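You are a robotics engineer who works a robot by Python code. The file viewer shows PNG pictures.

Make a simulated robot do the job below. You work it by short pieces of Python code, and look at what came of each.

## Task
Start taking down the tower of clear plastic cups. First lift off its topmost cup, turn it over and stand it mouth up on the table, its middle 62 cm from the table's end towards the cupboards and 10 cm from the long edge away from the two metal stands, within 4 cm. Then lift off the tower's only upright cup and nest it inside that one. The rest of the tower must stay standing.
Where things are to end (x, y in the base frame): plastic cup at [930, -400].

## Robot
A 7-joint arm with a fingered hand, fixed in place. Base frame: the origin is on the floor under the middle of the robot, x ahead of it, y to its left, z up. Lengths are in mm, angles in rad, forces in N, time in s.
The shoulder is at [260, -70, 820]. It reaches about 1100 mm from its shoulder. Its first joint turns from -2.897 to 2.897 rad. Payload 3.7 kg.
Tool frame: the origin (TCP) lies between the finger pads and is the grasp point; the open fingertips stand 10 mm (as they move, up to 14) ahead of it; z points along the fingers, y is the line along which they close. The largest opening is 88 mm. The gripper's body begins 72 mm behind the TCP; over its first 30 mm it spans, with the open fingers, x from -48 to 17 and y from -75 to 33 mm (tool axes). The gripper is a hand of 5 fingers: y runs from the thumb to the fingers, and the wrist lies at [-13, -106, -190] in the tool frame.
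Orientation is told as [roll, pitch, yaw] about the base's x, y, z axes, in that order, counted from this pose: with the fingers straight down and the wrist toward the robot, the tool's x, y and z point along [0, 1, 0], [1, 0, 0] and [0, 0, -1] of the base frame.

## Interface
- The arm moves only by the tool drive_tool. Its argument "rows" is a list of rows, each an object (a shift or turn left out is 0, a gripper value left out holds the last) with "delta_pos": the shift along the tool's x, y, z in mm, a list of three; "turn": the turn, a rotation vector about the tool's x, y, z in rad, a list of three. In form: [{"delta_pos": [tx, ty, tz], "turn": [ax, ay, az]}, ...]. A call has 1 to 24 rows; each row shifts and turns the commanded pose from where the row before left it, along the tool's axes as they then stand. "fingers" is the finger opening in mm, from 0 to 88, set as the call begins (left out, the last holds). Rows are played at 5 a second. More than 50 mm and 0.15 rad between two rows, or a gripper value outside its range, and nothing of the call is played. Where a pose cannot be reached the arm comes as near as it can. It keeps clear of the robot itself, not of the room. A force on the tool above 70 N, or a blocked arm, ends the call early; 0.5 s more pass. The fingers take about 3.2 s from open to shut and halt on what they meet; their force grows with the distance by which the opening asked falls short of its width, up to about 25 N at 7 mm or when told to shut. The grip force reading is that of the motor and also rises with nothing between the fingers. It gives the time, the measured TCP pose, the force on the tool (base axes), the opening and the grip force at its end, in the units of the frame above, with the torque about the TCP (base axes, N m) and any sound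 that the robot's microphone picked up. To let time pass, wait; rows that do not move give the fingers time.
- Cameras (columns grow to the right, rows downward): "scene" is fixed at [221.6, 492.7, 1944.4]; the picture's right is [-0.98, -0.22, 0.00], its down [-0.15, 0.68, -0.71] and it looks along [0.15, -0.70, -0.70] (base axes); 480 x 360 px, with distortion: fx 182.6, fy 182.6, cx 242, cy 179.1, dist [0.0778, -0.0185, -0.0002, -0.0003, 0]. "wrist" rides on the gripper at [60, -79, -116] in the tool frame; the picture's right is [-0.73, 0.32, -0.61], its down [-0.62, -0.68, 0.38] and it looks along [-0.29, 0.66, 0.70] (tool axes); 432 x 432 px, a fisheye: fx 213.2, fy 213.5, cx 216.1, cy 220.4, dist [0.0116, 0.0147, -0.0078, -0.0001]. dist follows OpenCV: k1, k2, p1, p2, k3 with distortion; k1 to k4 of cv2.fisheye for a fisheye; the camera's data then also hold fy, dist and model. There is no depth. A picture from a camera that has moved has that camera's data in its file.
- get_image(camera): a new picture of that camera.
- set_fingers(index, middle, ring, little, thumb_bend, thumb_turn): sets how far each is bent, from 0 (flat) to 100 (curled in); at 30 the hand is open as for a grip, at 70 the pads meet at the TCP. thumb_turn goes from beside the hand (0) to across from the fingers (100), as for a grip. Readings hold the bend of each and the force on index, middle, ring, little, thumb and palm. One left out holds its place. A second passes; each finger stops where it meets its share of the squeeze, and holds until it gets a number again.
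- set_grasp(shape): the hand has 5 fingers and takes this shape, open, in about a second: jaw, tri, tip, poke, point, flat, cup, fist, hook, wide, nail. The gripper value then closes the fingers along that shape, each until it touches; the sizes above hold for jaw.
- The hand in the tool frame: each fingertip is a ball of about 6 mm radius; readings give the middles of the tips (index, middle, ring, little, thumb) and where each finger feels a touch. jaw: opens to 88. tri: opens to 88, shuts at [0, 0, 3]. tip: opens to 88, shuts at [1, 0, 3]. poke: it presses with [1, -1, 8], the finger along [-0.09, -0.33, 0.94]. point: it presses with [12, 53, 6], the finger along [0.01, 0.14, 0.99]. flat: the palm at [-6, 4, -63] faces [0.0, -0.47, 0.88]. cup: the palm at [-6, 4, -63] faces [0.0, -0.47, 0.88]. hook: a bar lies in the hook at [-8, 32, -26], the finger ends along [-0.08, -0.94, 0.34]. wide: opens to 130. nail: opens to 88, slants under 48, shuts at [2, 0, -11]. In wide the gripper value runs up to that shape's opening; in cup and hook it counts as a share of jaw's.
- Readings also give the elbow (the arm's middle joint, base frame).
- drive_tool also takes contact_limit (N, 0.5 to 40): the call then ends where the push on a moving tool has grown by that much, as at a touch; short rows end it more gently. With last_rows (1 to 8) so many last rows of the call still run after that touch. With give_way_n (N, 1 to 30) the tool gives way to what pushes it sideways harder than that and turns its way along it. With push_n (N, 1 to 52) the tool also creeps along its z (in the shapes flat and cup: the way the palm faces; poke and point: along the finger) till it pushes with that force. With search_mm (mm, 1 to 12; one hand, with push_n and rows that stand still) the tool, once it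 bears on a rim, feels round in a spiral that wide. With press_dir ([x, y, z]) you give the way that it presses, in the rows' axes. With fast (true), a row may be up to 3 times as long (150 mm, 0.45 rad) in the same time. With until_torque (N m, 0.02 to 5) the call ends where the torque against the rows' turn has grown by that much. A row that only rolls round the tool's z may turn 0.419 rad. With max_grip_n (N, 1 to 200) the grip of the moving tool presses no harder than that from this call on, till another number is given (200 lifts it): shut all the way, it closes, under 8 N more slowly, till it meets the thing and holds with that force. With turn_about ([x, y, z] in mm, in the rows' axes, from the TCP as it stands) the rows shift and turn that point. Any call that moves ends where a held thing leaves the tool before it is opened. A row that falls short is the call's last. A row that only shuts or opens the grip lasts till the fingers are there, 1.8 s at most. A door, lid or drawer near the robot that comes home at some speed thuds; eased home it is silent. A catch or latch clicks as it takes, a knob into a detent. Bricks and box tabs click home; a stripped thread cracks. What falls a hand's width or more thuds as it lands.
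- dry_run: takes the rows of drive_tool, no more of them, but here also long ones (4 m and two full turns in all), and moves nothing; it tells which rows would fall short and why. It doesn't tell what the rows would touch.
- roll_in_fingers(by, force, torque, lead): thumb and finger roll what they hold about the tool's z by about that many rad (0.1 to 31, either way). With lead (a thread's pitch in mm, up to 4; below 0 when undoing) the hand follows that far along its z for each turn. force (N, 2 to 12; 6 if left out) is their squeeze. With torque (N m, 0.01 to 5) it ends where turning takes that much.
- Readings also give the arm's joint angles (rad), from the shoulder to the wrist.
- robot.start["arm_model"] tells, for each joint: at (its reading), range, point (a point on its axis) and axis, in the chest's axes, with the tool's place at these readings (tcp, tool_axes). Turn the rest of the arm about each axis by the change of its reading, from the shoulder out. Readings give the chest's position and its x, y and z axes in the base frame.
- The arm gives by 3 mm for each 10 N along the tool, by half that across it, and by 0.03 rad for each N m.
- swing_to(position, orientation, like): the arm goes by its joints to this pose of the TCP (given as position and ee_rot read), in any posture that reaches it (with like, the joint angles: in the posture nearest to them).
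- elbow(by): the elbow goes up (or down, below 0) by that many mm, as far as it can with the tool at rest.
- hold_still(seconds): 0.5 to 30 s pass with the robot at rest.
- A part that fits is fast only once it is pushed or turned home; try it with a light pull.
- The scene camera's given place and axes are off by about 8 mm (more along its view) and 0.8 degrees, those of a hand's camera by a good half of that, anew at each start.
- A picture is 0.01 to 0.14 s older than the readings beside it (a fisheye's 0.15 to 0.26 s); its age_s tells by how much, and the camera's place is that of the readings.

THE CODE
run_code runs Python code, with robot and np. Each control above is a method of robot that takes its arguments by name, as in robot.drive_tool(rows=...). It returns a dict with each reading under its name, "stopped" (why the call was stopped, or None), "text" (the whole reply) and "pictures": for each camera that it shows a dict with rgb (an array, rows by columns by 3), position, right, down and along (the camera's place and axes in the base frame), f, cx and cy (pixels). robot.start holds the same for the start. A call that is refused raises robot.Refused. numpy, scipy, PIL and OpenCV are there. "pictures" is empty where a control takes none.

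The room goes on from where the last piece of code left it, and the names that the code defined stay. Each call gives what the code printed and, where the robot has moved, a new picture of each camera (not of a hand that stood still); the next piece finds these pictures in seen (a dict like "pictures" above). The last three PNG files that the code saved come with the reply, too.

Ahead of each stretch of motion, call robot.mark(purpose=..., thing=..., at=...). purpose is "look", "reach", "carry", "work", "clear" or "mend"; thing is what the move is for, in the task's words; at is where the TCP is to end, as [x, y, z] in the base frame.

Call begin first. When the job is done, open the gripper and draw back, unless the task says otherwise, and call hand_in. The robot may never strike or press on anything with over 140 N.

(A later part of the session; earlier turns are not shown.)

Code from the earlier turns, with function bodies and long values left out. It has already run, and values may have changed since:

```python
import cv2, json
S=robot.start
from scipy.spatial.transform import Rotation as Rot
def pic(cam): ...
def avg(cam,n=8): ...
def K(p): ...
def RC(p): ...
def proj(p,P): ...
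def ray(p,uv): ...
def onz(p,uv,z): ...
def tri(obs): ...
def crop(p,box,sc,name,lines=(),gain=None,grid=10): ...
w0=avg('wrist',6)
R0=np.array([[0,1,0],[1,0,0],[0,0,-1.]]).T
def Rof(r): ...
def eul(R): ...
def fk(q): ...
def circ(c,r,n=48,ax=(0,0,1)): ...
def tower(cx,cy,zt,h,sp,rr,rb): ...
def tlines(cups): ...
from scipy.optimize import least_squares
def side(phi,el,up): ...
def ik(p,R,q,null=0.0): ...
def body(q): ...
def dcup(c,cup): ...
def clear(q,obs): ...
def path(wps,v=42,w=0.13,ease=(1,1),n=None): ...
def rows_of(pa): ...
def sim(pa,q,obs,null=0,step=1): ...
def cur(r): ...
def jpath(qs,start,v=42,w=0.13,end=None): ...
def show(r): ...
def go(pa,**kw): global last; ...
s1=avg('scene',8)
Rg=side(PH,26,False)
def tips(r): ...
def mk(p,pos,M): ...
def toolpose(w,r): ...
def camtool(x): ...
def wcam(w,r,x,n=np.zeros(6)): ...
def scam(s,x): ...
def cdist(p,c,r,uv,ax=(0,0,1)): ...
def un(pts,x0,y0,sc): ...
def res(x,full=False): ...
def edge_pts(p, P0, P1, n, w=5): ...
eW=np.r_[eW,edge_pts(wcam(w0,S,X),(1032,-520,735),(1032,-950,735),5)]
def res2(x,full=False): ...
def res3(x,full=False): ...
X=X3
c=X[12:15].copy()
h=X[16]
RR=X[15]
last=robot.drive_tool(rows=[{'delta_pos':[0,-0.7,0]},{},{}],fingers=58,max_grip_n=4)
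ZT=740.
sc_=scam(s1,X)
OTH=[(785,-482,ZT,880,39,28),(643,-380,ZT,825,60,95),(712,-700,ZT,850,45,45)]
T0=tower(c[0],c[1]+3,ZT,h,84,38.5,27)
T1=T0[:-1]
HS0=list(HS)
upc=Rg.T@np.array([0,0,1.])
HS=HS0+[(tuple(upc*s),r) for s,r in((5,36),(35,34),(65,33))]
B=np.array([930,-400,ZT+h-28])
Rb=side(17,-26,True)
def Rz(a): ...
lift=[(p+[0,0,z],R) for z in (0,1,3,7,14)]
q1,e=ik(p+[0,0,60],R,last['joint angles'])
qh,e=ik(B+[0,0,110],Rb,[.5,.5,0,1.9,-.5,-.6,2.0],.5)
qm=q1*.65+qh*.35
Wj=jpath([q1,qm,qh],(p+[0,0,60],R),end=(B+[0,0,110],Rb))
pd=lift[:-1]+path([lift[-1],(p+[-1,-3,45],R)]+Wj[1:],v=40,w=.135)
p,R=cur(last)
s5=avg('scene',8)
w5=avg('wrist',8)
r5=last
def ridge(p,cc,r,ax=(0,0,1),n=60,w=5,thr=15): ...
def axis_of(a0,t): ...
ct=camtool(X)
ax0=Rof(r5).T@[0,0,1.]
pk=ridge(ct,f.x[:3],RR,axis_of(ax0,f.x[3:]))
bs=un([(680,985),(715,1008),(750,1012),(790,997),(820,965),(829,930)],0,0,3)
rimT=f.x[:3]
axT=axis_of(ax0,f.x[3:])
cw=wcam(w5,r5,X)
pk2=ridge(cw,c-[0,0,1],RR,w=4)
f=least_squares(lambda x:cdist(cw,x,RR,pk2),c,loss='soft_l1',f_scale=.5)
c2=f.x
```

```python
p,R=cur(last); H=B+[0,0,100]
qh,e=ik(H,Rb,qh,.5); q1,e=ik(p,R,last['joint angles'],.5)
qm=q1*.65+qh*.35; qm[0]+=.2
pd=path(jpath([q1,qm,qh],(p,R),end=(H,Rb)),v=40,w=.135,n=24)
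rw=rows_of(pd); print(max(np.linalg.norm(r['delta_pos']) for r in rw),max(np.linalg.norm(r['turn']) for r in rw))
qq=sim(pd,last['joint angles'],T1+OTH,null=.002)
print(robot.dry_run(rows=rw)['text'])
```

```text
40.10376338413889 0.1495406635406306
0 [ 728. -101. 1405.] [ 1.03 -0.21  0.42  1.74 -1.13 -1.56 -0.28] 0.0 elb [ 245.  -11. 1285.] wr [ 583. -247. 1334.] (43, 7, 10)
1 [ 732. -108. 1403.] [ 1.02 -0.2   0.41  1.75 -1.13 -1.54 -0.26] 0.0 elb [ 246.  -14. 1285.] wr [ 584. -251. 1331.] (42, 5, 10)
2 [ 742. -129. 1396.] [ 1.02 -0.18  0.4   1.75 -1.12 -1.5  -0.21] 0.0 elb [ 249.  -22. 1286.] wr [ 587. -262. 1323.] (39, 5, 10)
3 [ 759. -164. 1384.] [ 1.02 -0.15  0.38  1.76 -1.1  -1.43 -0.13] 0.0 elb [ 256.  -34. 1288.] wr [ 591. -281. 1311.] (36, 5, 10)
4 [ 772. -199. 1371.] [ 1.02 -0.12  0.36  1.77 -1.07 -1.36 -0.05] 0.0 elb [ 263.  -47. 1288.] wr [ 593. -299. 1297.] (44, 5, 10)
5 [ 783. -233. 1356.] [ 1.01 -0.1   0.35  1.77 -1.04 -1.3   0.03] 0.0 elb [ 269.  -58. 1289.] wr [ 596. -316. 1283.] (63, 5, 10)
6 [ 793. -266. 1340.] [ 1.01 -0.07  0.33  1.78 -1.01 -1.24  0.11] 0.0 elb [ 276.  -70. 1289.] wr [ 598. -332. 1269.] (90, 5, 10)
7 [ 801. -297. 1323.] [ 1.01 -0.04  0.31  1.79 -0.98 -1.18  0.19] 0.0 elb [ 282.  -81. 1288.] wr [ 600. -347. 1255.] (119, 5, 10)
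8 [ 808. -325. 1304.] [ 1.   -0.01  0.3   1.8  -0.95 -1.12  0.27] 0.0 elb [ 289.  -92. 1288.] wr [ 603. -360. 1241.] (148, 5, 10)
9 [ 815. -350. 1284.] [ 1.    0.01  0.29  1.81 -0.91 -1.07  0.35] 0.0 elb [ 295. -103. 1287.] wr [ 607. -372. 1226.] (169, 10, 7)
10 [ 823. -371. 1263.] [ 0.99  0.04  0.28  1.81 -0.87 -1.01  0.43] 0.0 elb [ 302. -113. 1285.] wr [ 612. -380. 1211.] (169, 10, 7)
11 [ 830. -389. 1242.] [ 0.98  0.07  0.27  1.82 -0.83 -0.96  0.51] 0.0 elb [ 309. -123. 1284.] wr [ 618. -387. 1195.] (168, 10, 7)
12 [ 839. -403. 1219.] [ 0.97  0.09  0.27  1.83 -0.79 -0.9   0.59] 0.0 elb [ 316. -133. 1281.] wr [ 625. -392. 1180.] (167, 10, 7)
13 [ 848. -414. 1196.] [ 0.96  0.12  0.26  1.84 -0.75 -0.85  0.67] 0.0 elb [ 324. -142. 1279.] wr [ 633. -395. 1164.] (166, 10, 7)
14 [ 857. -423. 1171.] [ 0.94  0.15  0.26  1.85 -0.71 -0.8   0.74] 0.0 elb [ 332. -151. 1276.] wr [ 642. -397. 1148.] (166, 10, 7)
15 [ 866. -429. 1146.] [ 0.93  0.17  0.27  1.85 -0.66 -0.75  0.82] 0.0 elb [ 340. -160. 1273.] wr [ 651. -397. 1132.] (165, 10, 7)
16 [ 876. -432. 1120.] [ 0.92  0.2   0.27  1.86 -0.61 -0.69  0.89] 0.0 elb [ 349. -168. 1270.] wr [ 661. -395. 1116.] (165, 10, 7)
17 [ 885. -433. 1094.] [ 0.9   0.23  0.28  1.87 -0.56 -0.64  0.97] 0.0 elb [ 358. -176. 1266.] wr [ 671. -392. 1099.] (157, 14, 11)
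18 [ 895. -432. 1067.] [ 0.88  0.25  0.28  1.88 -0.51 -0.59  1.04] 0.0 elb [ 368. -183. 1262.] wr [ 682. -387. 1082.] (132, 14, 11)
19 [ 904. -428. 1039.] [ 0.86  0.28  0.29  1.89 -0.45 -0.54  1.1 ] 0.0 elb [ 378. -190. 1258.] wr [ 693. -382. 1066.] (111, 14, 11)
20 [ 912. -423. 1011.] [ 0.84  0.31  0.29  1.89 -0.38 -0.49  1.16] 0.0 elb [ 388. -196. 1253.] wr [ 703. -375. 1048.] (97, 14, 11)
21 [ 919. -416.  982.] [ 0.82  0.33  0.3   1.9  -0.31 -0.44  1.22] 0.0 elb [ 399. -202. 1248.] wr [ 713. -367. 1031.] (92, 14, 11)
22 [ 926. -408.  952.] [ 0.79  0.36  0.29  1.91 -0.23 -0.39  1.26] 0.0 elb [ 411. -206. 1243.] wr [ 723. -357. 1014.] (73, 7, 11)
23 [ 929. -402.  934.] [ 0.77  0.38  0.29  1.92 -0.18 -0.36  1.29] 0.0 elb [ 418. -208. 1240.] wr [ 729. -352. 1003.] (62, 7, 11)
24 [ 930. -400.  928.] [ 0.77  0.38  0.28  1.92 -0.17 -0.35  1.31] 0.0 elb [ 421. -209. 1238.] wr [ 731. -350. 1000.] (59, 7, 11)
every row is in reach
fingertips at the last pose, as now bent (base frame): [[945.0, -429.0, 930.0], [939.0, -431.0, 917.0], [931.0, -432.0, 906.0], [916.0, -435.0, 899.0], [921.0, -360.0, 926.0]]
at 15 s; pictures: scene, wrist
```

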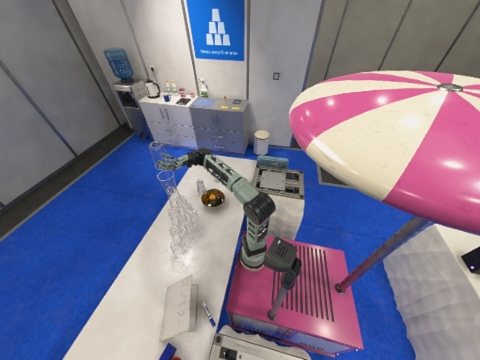

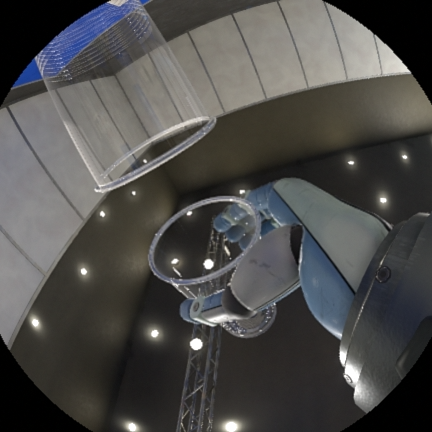

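```python
bump=[0,2,8,16,21,21,18,13,8,4,1]+[0]*14
pd2=[(a+[0,0,z],b) for (a,b),z in zip(pd,bump)]
go(pd2)
s6=avg('scene',8); w6=avg('wrist',8); r6=last
p,R=toolpose(w6,r6)
crop(wcam(w6,r6,X),(0,0,432,432),3,'b.png',lines=[circ(p+R@rimT,RR,ax=R@axT),circ(p+R@(rimT+axT*h),26,ax=R@axT),(circ((930,-400,ZT),26),(0,200,0)),(np.linspace((1030,300,ZT),(1030,-1020,ZT),50),(0,200,0))],grid=20)
crop(scam(s6,X),(150,150,250,230),11,'a.png',lines=tips(r6))
```

```text
stopped None
time 20.3
position [930.3, -397.4, 925.4]
ee_rot [1.119, 0.004, -1.277]
ft_force [-0.5, 0.2, 0.2]
opening 61.4
grasp_force 4.0
bend [43.0, 43.0, 44.0, 47.0, 42.0, 99.0]
finger forces [1.7, 0.9, 0.8, 0.1, 3.5, 0.1]
fingertips [[5.4, 36.0, 3.1], [-10.0, 37.0, 2.3], [-22.5, 34.7, 0.0], [-35.7, 32.8, -9.8], [0.1, -37.7, 3.4]]
joint angles [0.88, 0.394, 0.431, 1.923, -0.042, -0.347, 1.152]
elbow [407.7, -223.5, 1234.5]
{'touch': [[5.0, 32.0, 1.3], [-7.8, 31.2, 2.6], [-21.2, 29.3, 1.7], None, [0.6, -32.0, 0.6]], "joints allow a turn about the tool's z of": [3.142, -6.283]}
err [ 0.3    2.6   -2.577] [ 0.004 -0.001 -0.003]
at 20 s; pictures: scene, wrist, b.png, a.png
```

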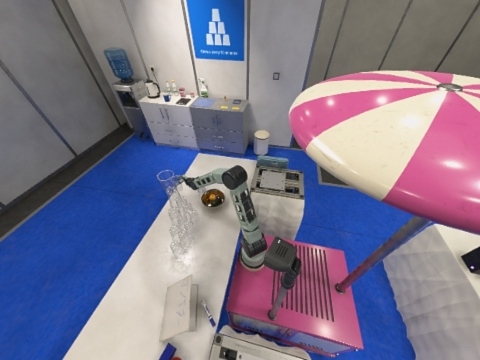

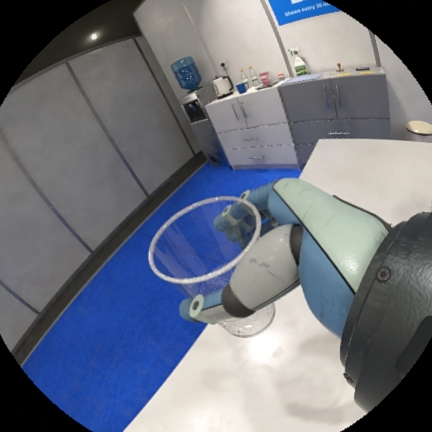

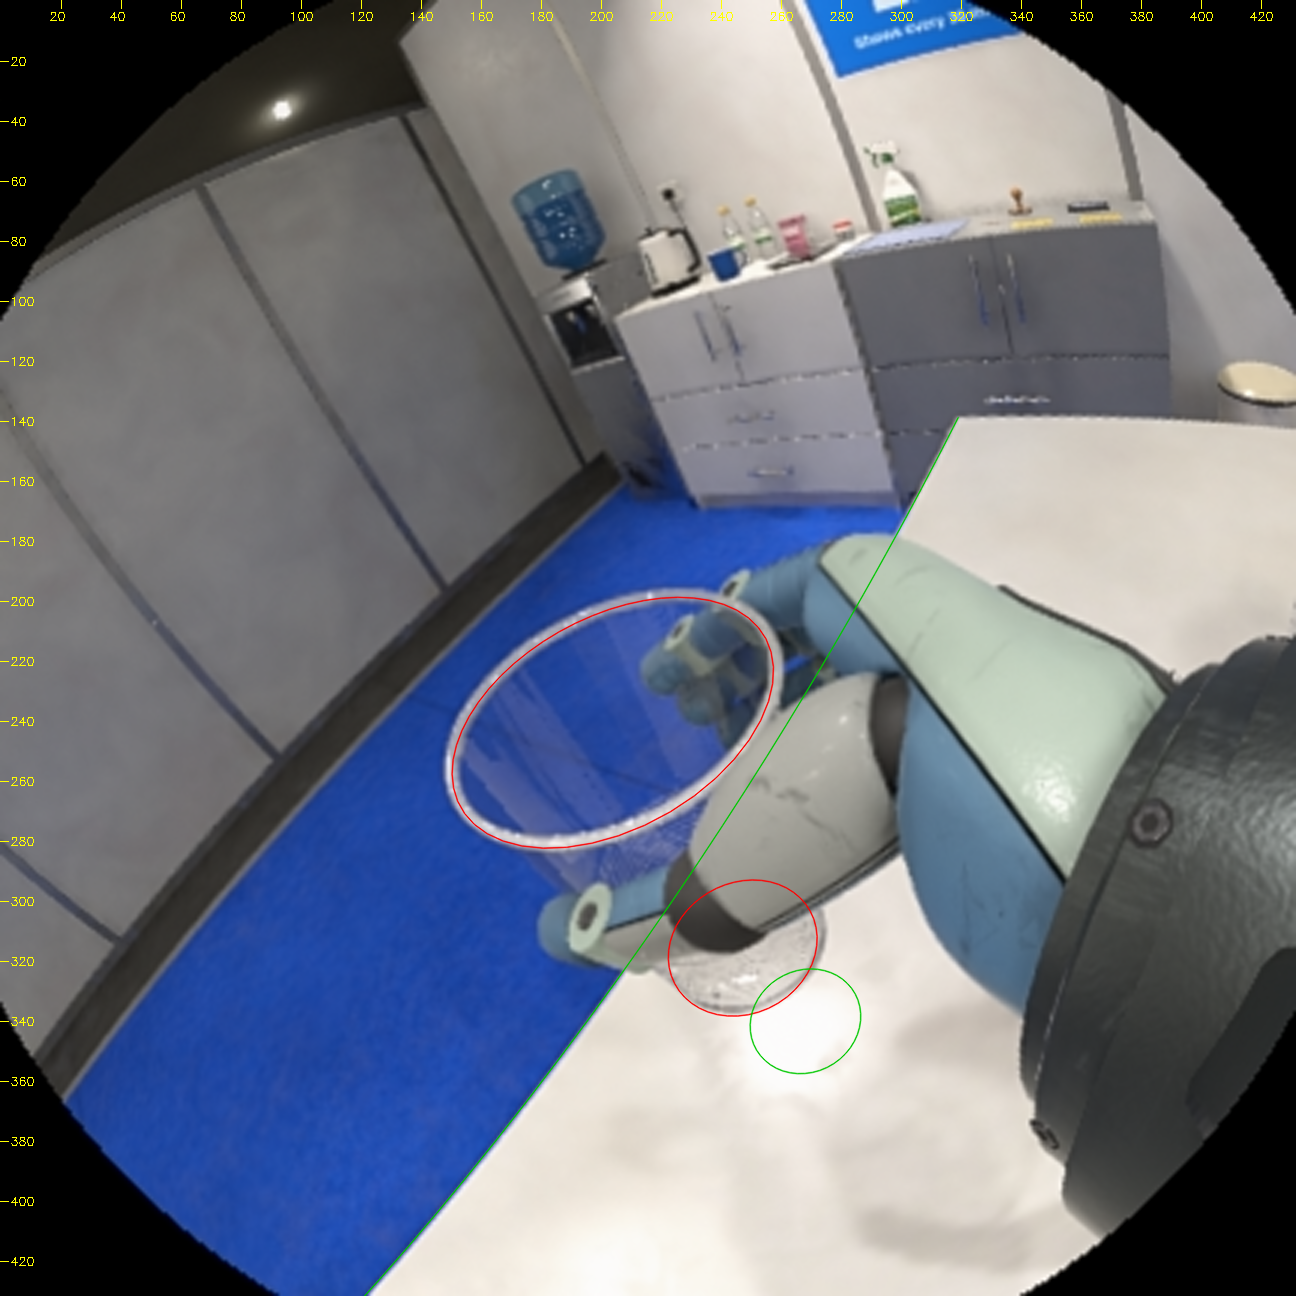

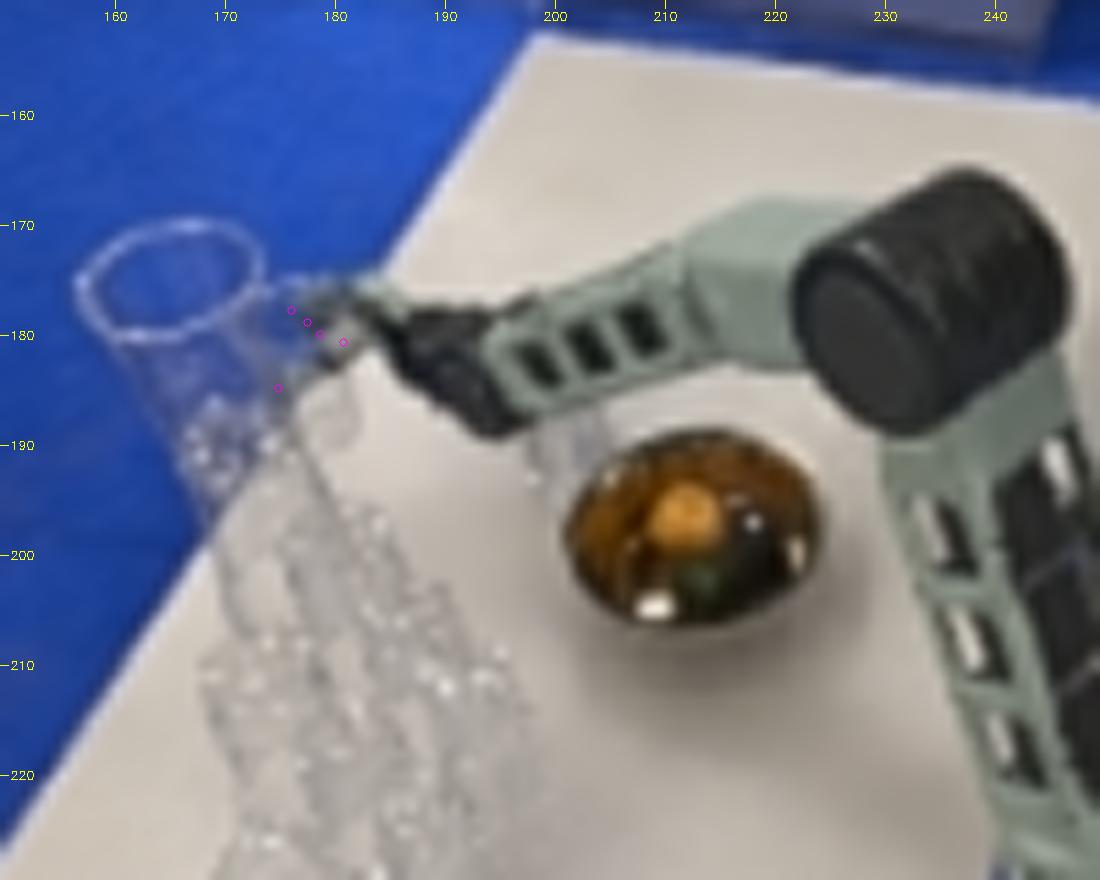

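```python
def align(a,b):
    v=np.cross(a,b); s=np.linalg.norm(v); return Rot.from_rotvec(v/s*np.arctan2(s,a@b)).as_matrix()
axm=(axT*.7+ax0*.3); axm/=np.linalg.norm(axm)
Rp=align(Rb@axm,np.array([0,0,-1.]))@Rb
baseT=rimT+axm*(h-1)
Bp=np.array([931,-400,ZT])-Rp@baseT; print(Bp)
p,R=toolpose(w6,r6)
pe=path([(p,R),(Bp+[0,0,9],Rp)],v=22)
qq=sim(pe,last['joint angles'],T1+OTH)
go(pe)
if last['stopped'] is None and np.linalg.norm(last['ft_force'])<2:
    p,R=cur(last)
    go([(p-[0,0,z],R) for z in (0,3,5,7,8.5,10,11.5,13)],contact_limit=1.5)
s7=avg('scene',8); w7=avg('wrist',8); r7=last
p,R=toolpose(w7,r7); print(p+R@baseT)
crop(wcam(w7,r7,X),(120,160,340,380),5,'b.png',lines=[circ(p+R@rimT,RR,ax=R@axT),(circ((930,-400,ZT),26),(0,200,0)),(np.linspace((1030,300,ZT),(1030,-1020,ZT),50),(0,200,0))],grid=20)
crop(scam(s7,X),(150,150,250,230),11,'a.png',lines=tips(r7))
```

```text
[ 931.871 -397.18   828.391]
0 [ 930. -398.  926.] [ 0.88  0.4   0.43  1.92 -0.04 -0.35  1.15] 0.0 elb [ 412. -226. 1236.] wr [ 731. -348.  999.] (59, 7, 11)
1 [ 930. -398.  923.] [ 0.88  0.4   0.43  1.92 -0.04 -0.36  1.15] 0.0 elb [ 414. -227. 1235.] wr [ 731. -348.  995.] (56, 7, 11)
2 [ 931. -398.  911.] [ 0.87  0.42  0.42  1.93 -0.04 -0.38  1.14] 0.0 elb [ 419. -231. 1231.] wr [ 731. -348.  983.] (49, 7, 11)
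3 [ 931. -398.  892.] [ 0.85  0.45  0.4   1.95 -0.03 -0.43  1.12] 0.0 elb [ 428. -237. 1225.] wr [ 732. -347.  964.] (38, 7, 11)
4 [ 931. -398.  872.] [ 0.84  0.47  0.39  1.96 -0.03 -0.47  1.1 ] 0.0 elb [ 437. -244. 1218.] wr [ 732. -346.  945.] (32, 7, 11)
5 [ 932. -397.  853.] [ 0.83  0.5   0.38  1.97 -0.03 -0.51  1.09] 0.0 elb [ 446. -251. 1211.] wr [ 733. -346.  926.] (28, 8, 11)
6 [ 932. -397.  841.] [ 0.82  0.52  0.37  1.98 -0.03 -0.53  1.08] 0.0 elb [ 452. -255. 1206.] wr [ 733. -346.  914.] (27, 8, 11)
7 [ 932. -397.  837.] [ 0.82  0.53  0.37  1.98 -0.03 -0.54  1.08] 0.0 elb [ 454. -256. 1205.] wr [ 733. -345.  910.] (23, 11, 12)
stopped None
time 21.9
position [931.4, -395.3, 836.5]
ee_rot [1.106, -0.018, -1.275]
ft_force [0.7, -0.3, -0.5]
opening 60.6
grasp_force 3.7
bend [43.0, 43.0, 44.0, 47.0, 42.0, 99.0]
finger forces [1.6, 1.0, 0.9, 0.0, 3.2, 0.0]
fingertips [[5.4, 36.0, 3.1], [-10.0, 37.0, 2.3], [-22.5, 34.7, 0.0], [-35.7, 32.8, -9.8], [0.1, -37.7, 3.4]]
joint angles [0.824, 0.52, 0.377, 1.984, -0.024, -0.541, 1.08]
elbow [450.9, -253.1, 1204.1]
{'touch': [[4.3, 31.9, 1.0], [-10.3, 31.6, 2.3], [-22.0, 30.2, 1.0], None, [0.1, -32.5, -0.2]], "joints allow a turn about the tool's z of": [3.491, -6.283]}
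err [-0.471  1.88  -0.891] [ 0.007 -0.006 -0.001]
stopped None
time 23.6
position [930.8, -395.5, 823.7]
ee_rot [1.106, -0.018, -1.275]
ft_force [0.0, 1.2, 1.2]
opening 60.7
grasp_force 3.7
bend [43.0, 43.0, 45.0, 47.0, 42.0, 99.0]
finger forces [1.6, 0.9, 0.8, 0.0, 3.1, 0.1]
fingertips [[5.4, 36.0, 3.1], [-10.0, 37.0, 2.3], [-22.5, 34.7, 0.0], [-35.7, 32.8, -9.8], [0.1, -37.7, 3.4]]
joint angles [0.822, 0.543, 0.374, 1.991, -0.028, -0.569, 1.075]
elbow [458.9, -260.1, 1200.0]
{'touch': [[4.7, 31.8, 1.0], [-9.5, 30.8, 2.5], [-22.5, 29.9, 1.2], None, [-0.7, -32.4, 0.6]], "joints allow a turn about the tool's z of": [3.491, -6.283]}
err [-0.6 -0.2  0.2] [0. 0. 0.]
[ 930.718 -397.906  736.04 ]
at 24 s; pictures: scene, wrist, b.png, a.png
```

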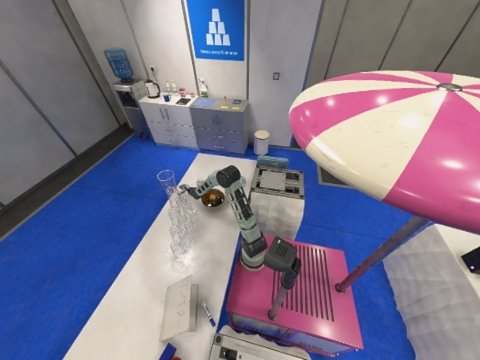

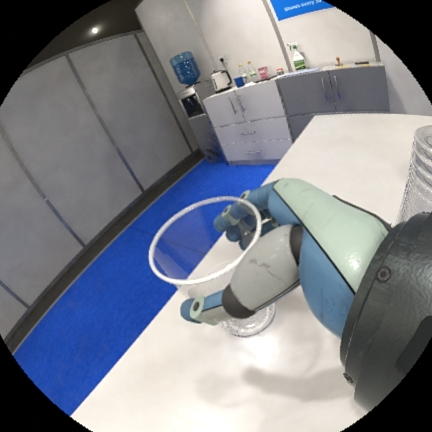

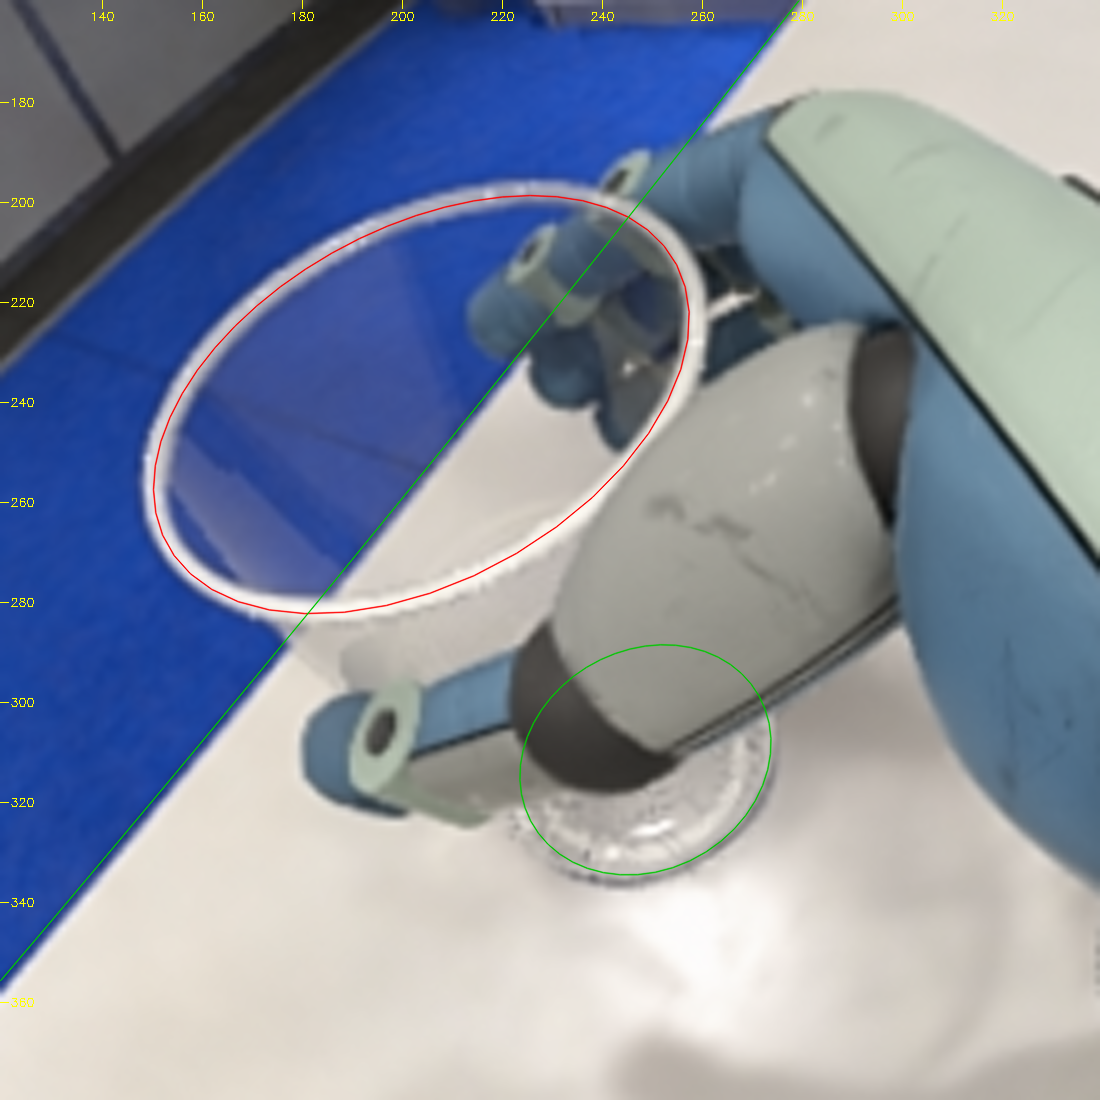

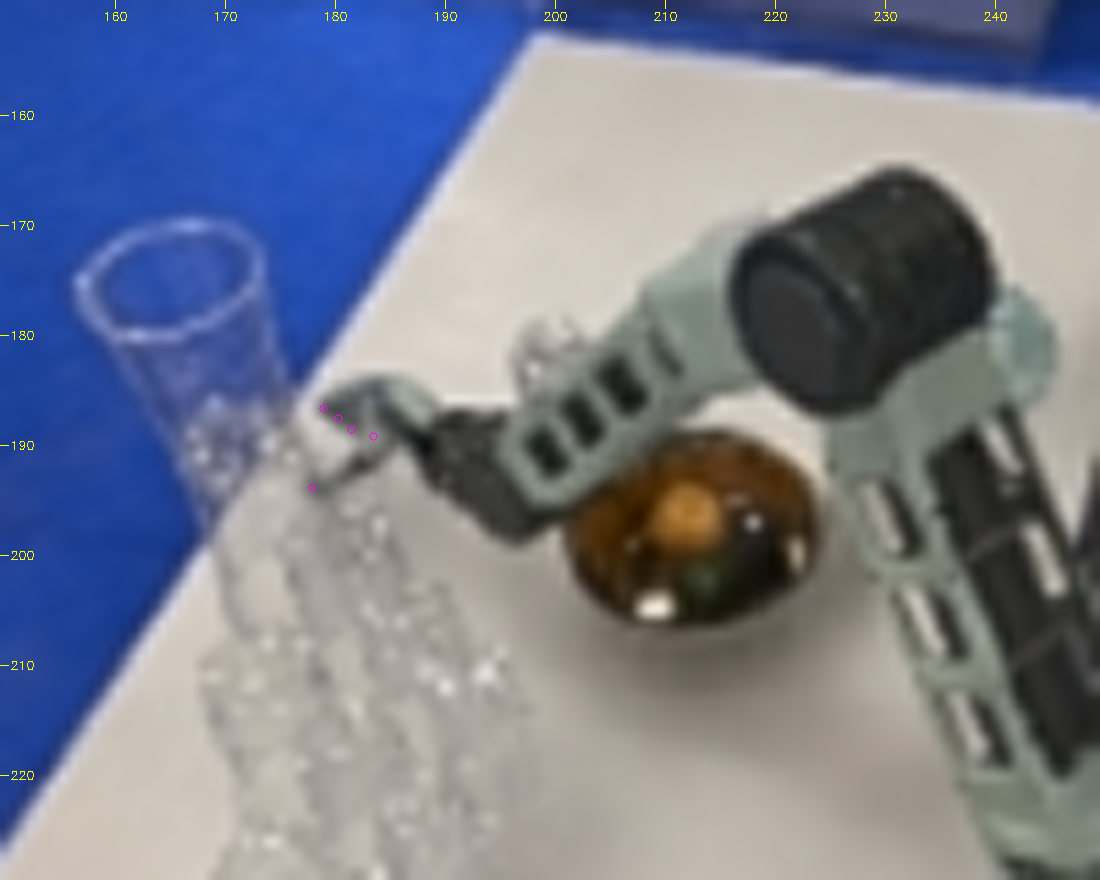

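```python
c6=wcam(w6,r6,X); c7=wcam(w7,r7,X); c0=wcam(w0,S,X)
e6=edge_pts(c6,(1030,-260,ZT),(1030,-370,ZT),8); e7=np.r_[edge_pts(c7,(1029,-250,ZT),(1029,-370,ZT),8),edge_pts(c7,(1029,-570,ZT),(1029,-610,ZT),3)]
for z in (728,732,736,740): print(z,onz(c0,eW,z)[:,0].mean(),onz(c6,e6,z)[:,0].round(1),onz(c7,e7,z)[:,0].round(1))
last=robot.hold_still(seconds=0.5); print(last['text'])
```

```text
Traceback (most recent call last):
  File "code24", line 3, in <module>
    e6=edge_pts(c6,(1030,-260,ZT),(1030,-370,ZT),8); e7=np.r_[edge_pts(c7,(1029,-250,ZT),(1029,-370,ZT),8),edge_pts(c7,(1029,-570,ZT),(1029,-610,ZT),3)]
                                                        ~~~~~^^^^^^^^^^^^^^^^^^^^^^^^^^^^^^^^^^^^^^^^^^^^^^^^^^^^^^^^^^^^^^^^^^^^^^^^^^^^^^^^^^^^^^^^^^^
ValueError: all the input arrays must have same number of dimensions, but the array at index 0 has 2 dimension(s) and the array at index 1 has 1 dimension(s)
at 24 s; pictures: none, as the robot has not moved
```

```python
e6=edge_pts(c6,(1030,-260,ZT),(1030,-370,ZT),8); e7=edge_pts(c7,(1029,-250,ZT),(1029,-370,ZT),8)
for z in (728,732,736,740): print(z,onz(c0,eW,z)[:,0].mean(),onz(c6,e6,z)[:,0].round(1),onz(c7,e7,z)[:,0].round(1))
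print(r7['moment'],r6['moment'])
crop(w7,(200,280,300,380),10,'a.png',gain=(130,255)); crop(w6,(200,280,300,380),10,'b.png',gain=(130,255))
```

```text
728 1034.1366017374862 [1037.1 1037.1 1037.1 1037.3 1037.3 1037.3 1037.3 1037.3] [1039.5 1039.3 1039.3 1039.5 1039.5 1039.5 1039.4 1039.6]
732 1033.0552538057646 [1034.4 1034.4 1034.4 1034.6 1034.6 1034.6 1034.6 1034.6] [1035.4 1035.3 1035.3 1035.4 1035.4 1035.4 1035.4 1035.5]
736 1031.9739058740427 [1031.8 1031.8 1031.8 1031.9 1031.9 1031.9 1031.9 1031.9] [1031.4 1031.2 1031.2 1031.4 1031.4 1031.3 1031.3 1031.5]
740 1030.8925579423208 [1029.1 1029.1 1029.1 1029.3 1029.3 1029.2 1029.2 1029.2] [1027.3 1027.2 1027.1 1027.3 1027.3 1027.3 1027.3 1027.4]
[0.02, 0.04, -0.01] [-0.01, -0.01, 0.06]
at 24 s; pictures: a.png, b.png
```

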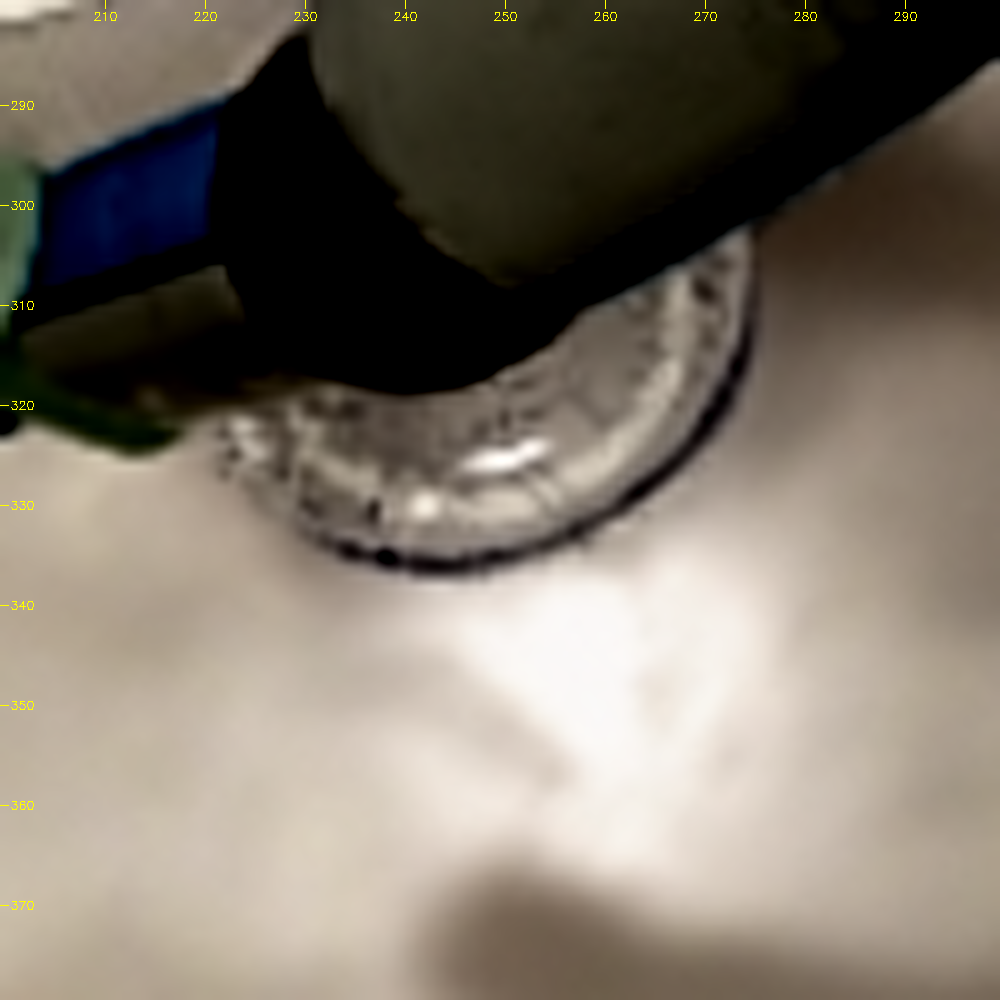

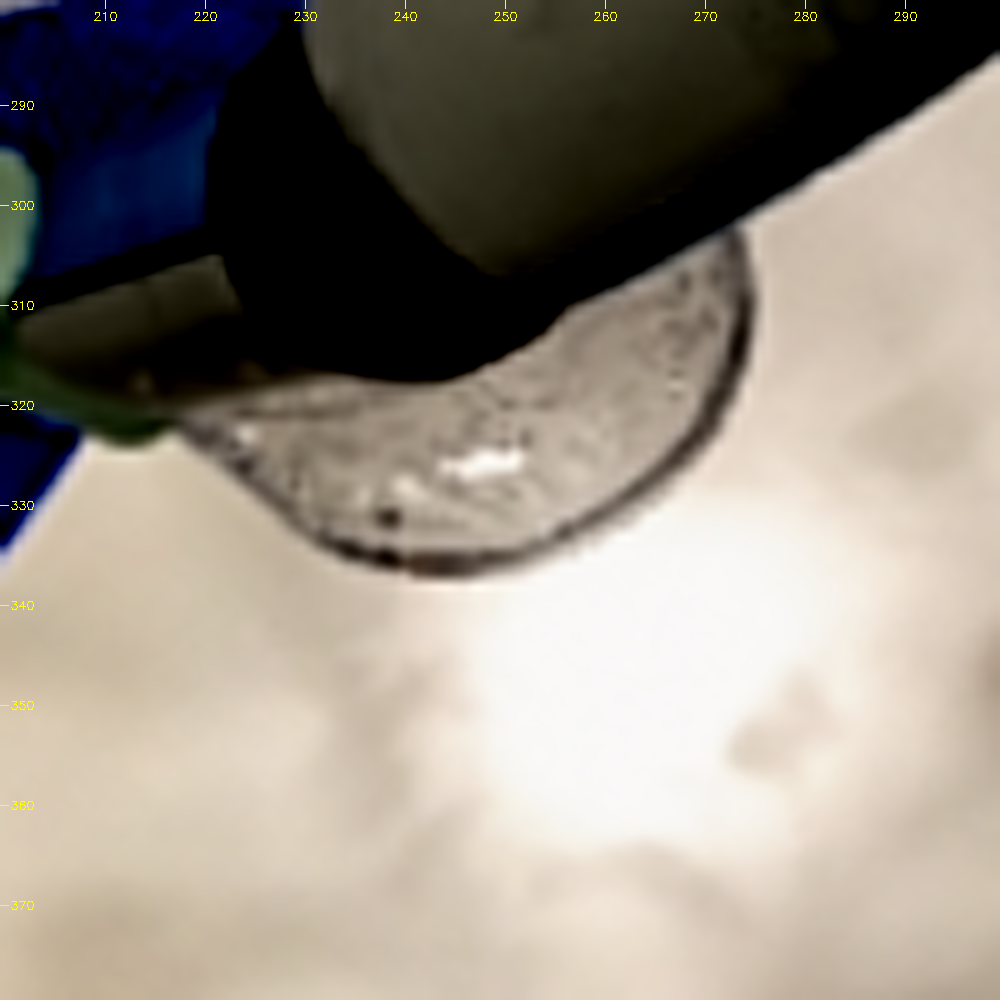

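```python
p,R=cur(last)
go([(p-[0,0,z],R) for z in (0,1,2,2.5,2.5,2.5,2.5)],contact_limit=1.5)
```

```text
stopped stopped in row 3: the force on the tool changed by as much as was asked; the commanded pose now lies on the row's line, as far along as the tool got
time 24.8
position [930.6, -395.6, 824.1]
ee_rot [1.105, -0.017, -1.276]
ft_force [0.9, 0.4, 1.8]
opening 59.7
grasp_force 4.1
bend [43.0, 43.0, 45.0, 47.0, 43.0, 99.0]
finger forces [1.7, 0.8, 1.0, 0.1, 3.4, 0.1]
fingertips [[5.4, 36.0, 3.1], [-9.8, 35.8, 2.6], [-22.5, 34.7, 0.0], [-35.7, 32.8, -9.8], [-0.1, -37.1, 2.5]]
joint angles [0.822, 0.543, 0.374, 1.993, -0.028, -0.569, 1.077]
elbow [459.4, -257.1, 1197.0]
{'touch': [[5.3, 32.2, 0.4], [-9.2, 31.2, 2.2], [-22.3, 30.1, 0.3], None, [0.4, -31.6, 0.5]], "joints allow a turn about the tool's z of": [3.491, -6.283], 'stopped in row 3': "the force on the tool changed by as much as was asked; the commanded pose now lies on the row's line, as far along as the tool got"}
err [-0.2 -0.1  2.9] [ 0.001  0.001 -0.001]
at 25 s; pictures: scene, wrist
```

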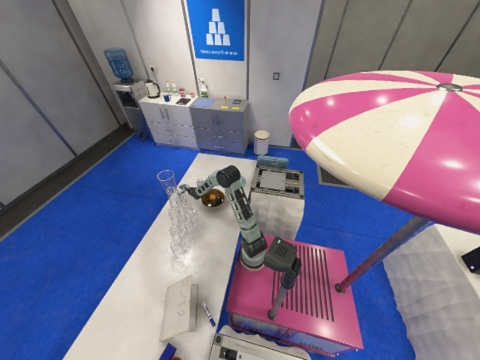

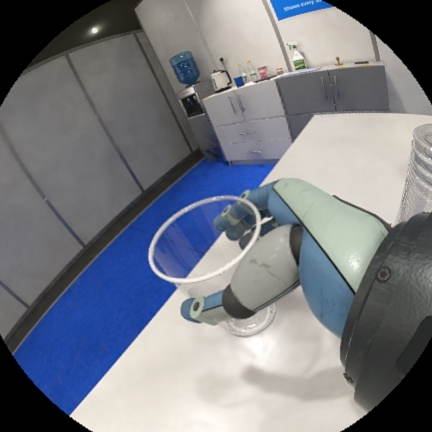

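```python
robot.mark(purpose='clear',thing='topmost cup',at=[922,-396,920])
last=robot.drive_tool(rows=[{}],fingers=104); show(last)
w8=avg('wrist',6); r8=last
ZT=735.5; h=116.6
c8=wcam(w8,r8,X); p,R=toolpose(w8,r8); g=p+R@rimT
for it in range(2):
    pk8=ridge(c8,g,RR,w=6); f=least_squares(lambda x:cdist(c8,x,RR,pk8),g,loss='soft_l1',f_scale=.5); g=f.x
cA=g; print(cA,f.fun.round(1))
crop(c8,(120,160,340,380),5,'b.png',lines=[circ(cA,RR),circ(cA-[0,0,h-1],26)],grid=20)
HS=HS0
def top(yaw): return Rz(yaw)@R0
Rt=top(-8); C=c2+[0,0,52]
qc,e=ik(C,Rt,[.1,0,0,1.,0,1.6,0],.5); print(qc,e)
p,R=cur(last); up1=p+[-8,0,75]
q1,e=ik(up1,R,last['joint angles'],.5)
qm=q1*.3+qc*.7; qm[0]+=.25
Wj=jpath([q1,qm,qc],(up1,R),end=(C,Rt))
pf=path([(p,R),(p+[-3,0,35],R)]+Wj,v=42,w=.135)
rw=rows_of(pf); print(len(rw),max(np.linalg.norm(r['delta_pos']) for r in rw),max(np.linalg.norm(r['turn']) for r in rw))
CUPA=[(cA[0],cA[1],ZT,ZT+h,27,38.5)]
qq=sim(pf,last['joint angles'],T1+OTH+CUPA,null=.002)
```

```text
stopped None
time 26.3
position [930.7, -395.6, 823.9]
ee_rot [1.105, -0.02, -1.276]
ft_force [-0.1, -0.4, -0.2]
opening 99.1
grasp_force 0.2
bend [25.0, 25.0, 24.0, 18.0, 2.0, 99.0]
finger forces [0.1, 0.0, 0.0, 0.0, 0.0, 0.0]
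fingertips [[4.9, 54.0, -0.4], [-9.1, 58.9, -0.3], [-23.0, 58.1, -4.9], [-35.8, 55.6, -20.6], [0.9, -58.7, -2.3]]
joint angles [0.822, 0.543, 0.374, 1.993, -0.028, -0.571, 1.077]
elbow [459.4, -257.1, 1197.0]
{'mean force': [-0.07, -0.09, 0.69], "joints allow a turn about the tool's z of": [3.491, -6.283]}
[ 928.241 -398.12   853.522] [ 0.1  0.1 -0.1  0.3  0.2 -0.1  0.1 -0.1 -0.1 -0.1 -0.2 -0.4 -0.3 -0.  -0.2 -0.1 -0.1 -0.2  1.5 -0.  -0.1 -0.1 -0.   0.   0.1  0.2  0.4  0.2  0.2
  0.1  0.2  0.4  0.3 -0.1 -0.1 -0.3 -0.2 -0.2 -0.2 -0.3 -0.4 -0.3 -0.2 -0.2 -0.1 -0.2 -0.1 -0.  -0.1  0.   0.1 -0.  -0.1 -0.1  0.1  0.1  0.1  0.1
  0.2  0.1]
[ 0.051  0.019  0.     0.932 -0.053  1.547  0.072] 3.654696755738921e-07
22 40.00481626336159 0.12240496617730912
0 [ 931. -396.  824.] [ 0.81  0.55  0.36  1.99 -0.03 -0.57  1.08] 0.0 elb [ 460. -260. 1199.] wr [ 732. -344.  896.] (-2, 5, 14)
1 [ 930. -396.  832.] [ 0.81  0.53  0.36  1.99 -0.04 -0.56  1.09] 0.0 elb [ 457. -256. 1203.] wr [ 731. -344.  904.] (-1, 5, 14)
2 [ 928. -396.  856.] [ 0.81  0.49  0.36  1.98 -0.04 -0.51  1.11] 0.0 elb [ 445. -245. 1214.] wr [ 729. -344.  928.] (12, 0, 14)
3 [ 923. -395.  895.] [ 0.83  0.42  0.37  1.97 -0.06 -0.44  1.15] 0.0 elb [ 424. -228. 1230.] wr [ 724. -343.  967.] (22, 2, 14)
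4 [ 926. -413.  928.] [ 0.77  0.38  0.28  1.9  -0.01 -0.29  1.05] 0.0 elb [ 418. -208. 1240.] wr [ 733. -354. 1011.] (60, 7, 11)
5 [ 926. -431.  962.] [ 0.66  0.34  0.15  1.81  0.05 -0.14  0.93] 0.0 elb [ 417. -186. 1247.] wr [ 742. -364. 1057.] (95, 7, 11)
6 [ 920. -442. 1000.] [ 0.54  0.31 -0.02  1.73  0.07  0.02  0.85] 0.0 elb [ 415. -163. 1253.] wr [ 745. -369. 1107.] (132, 3, 14)
7 [ 912. -447. 1039.] [ 0.44  0.28 -0.15  1.64  0.03  0.18  0.82] 0.0 elb [ 410. -147. 1258.] wr [ 745. -371. 1157.] (150, 30, 10)
8 [ 901. -445. 1078.] [ 0.4   0.25 -0.18  1.56 -0.03  0.33  0.79] 0.0 elb [ 400. -139. 1262.] wr [ 743. -367. 1205.] (146, 31, 10)
9 [ 890. -436. 1115.] [ 0.4   0.22 -0.17  1.49 -0.07  0.47  0.74] 0.0 elb [ 389. -133. 1267.] wr [ 738. -358. 1251.] (141, 31, 10)
10 [ 877. -420. 1149.] [ 0.4   0.2  -0.15  1.42 -0.09  0.61  0.68] 0.0 elb [ 379. -128. 1270.] wr [ 733. -346. 1294.] (134, 32, 10)
11 [ 865. -399. 1181.] [ 0.4   0.17 -0.13  1.36 -0.09  0.73  0.61] 0.0 elb [ 370. -123. 1273.] wr [ 726. -329. 1333.] (125, 32, 10)
12 [ 854. -374. 1210.] [ 0.39  0.15 -0.1   1.3  -0.1   0.84  0.54] 0.0 elb [ 362. -117. 1276.] wr [ 719. -309. 1368.] (120, 32, 10)
13 [ 843. -346. 1236.] [ 0.38  0.13 -0.08  1.24 -0.1   0.95  0.48] 0.0 elb [ 354. -112. 1278.] wr [ 712. -286. 1399.] (114, 33, 10)
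14 [ 832. -314. 1259.] [ 0.36  0.11 -0.05  1.2  -0.1   1.04  0.42] 0.0 elb [ 348. -106. 1279.] wr [ 704. -262. 1427.] (94, 10, 10)
15 [ 822. -282. 1279.] [ 0.34  0.1  -0.02  1.15 -0.09  1.12  0.36] 0.0 elb [ 342. -101. 1281.] wr [ 696. -236. 1451.] (78, 10, 10)
16 [ 810. -248. 1297.] [ 0.32  0.08  0.    1.11 -0.09  1.2   0.31] 0.0 elb [ 337.  -96. 1282.] wr [ 688. -210. 1473.] (73, 10, 10)
17 [ 798. -214. 1315.] [ 0.29  0.07  0.03  1.07 -0.09  1.28  0.26] 0.0 elb [ 332.  -91. 1283.] wr [ 678. -184. 1494.] (50, 3, 10)
18 [ 783. -180. 1330.] [ 0.26  0.06  0.06  1.03 -0.08  1.35  0.21] 0.0 elb [ 326.  -86. 1284.] wr [ 666. -158. 1513.] (23, 3, 10)
19 [ 766. -147. 1345.] [ 0.23  0.04  0.08  1.   -0.07  1.42  0.16] 0.0 elb [ 321.  -81. 1285.] wr [ 653. -132. 1531.] (20, 3, 10)
20 [ 747. -116. 1360.] [ 0.2   0.03  0.11  0.96 -0.06  1.49  0.11] 0.0 elb [ 315.  -77. 1286.] wr [ 637. -108. 1548.] (35, 3, 10)
21 [ 734.  -97. 1368.] [ 0.18  0.02  0.12  0.94 -0.06  1.53  0.08] 0.0 elb [ 312.  -75. 1286.] wr [ 626.  -94. 1558.] (47, 3, 10)
22 [ 729.  -91. 1371.] [ 0.17  0.02  0.12  0.93 -0.06  1.55  0.07] 0.0 elb [ 311.  -74. 1286.] wr [ 623.  -89. 1561.] (50, 0, 10)
at 26 s; pictures: scene, wrist, b.png
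```

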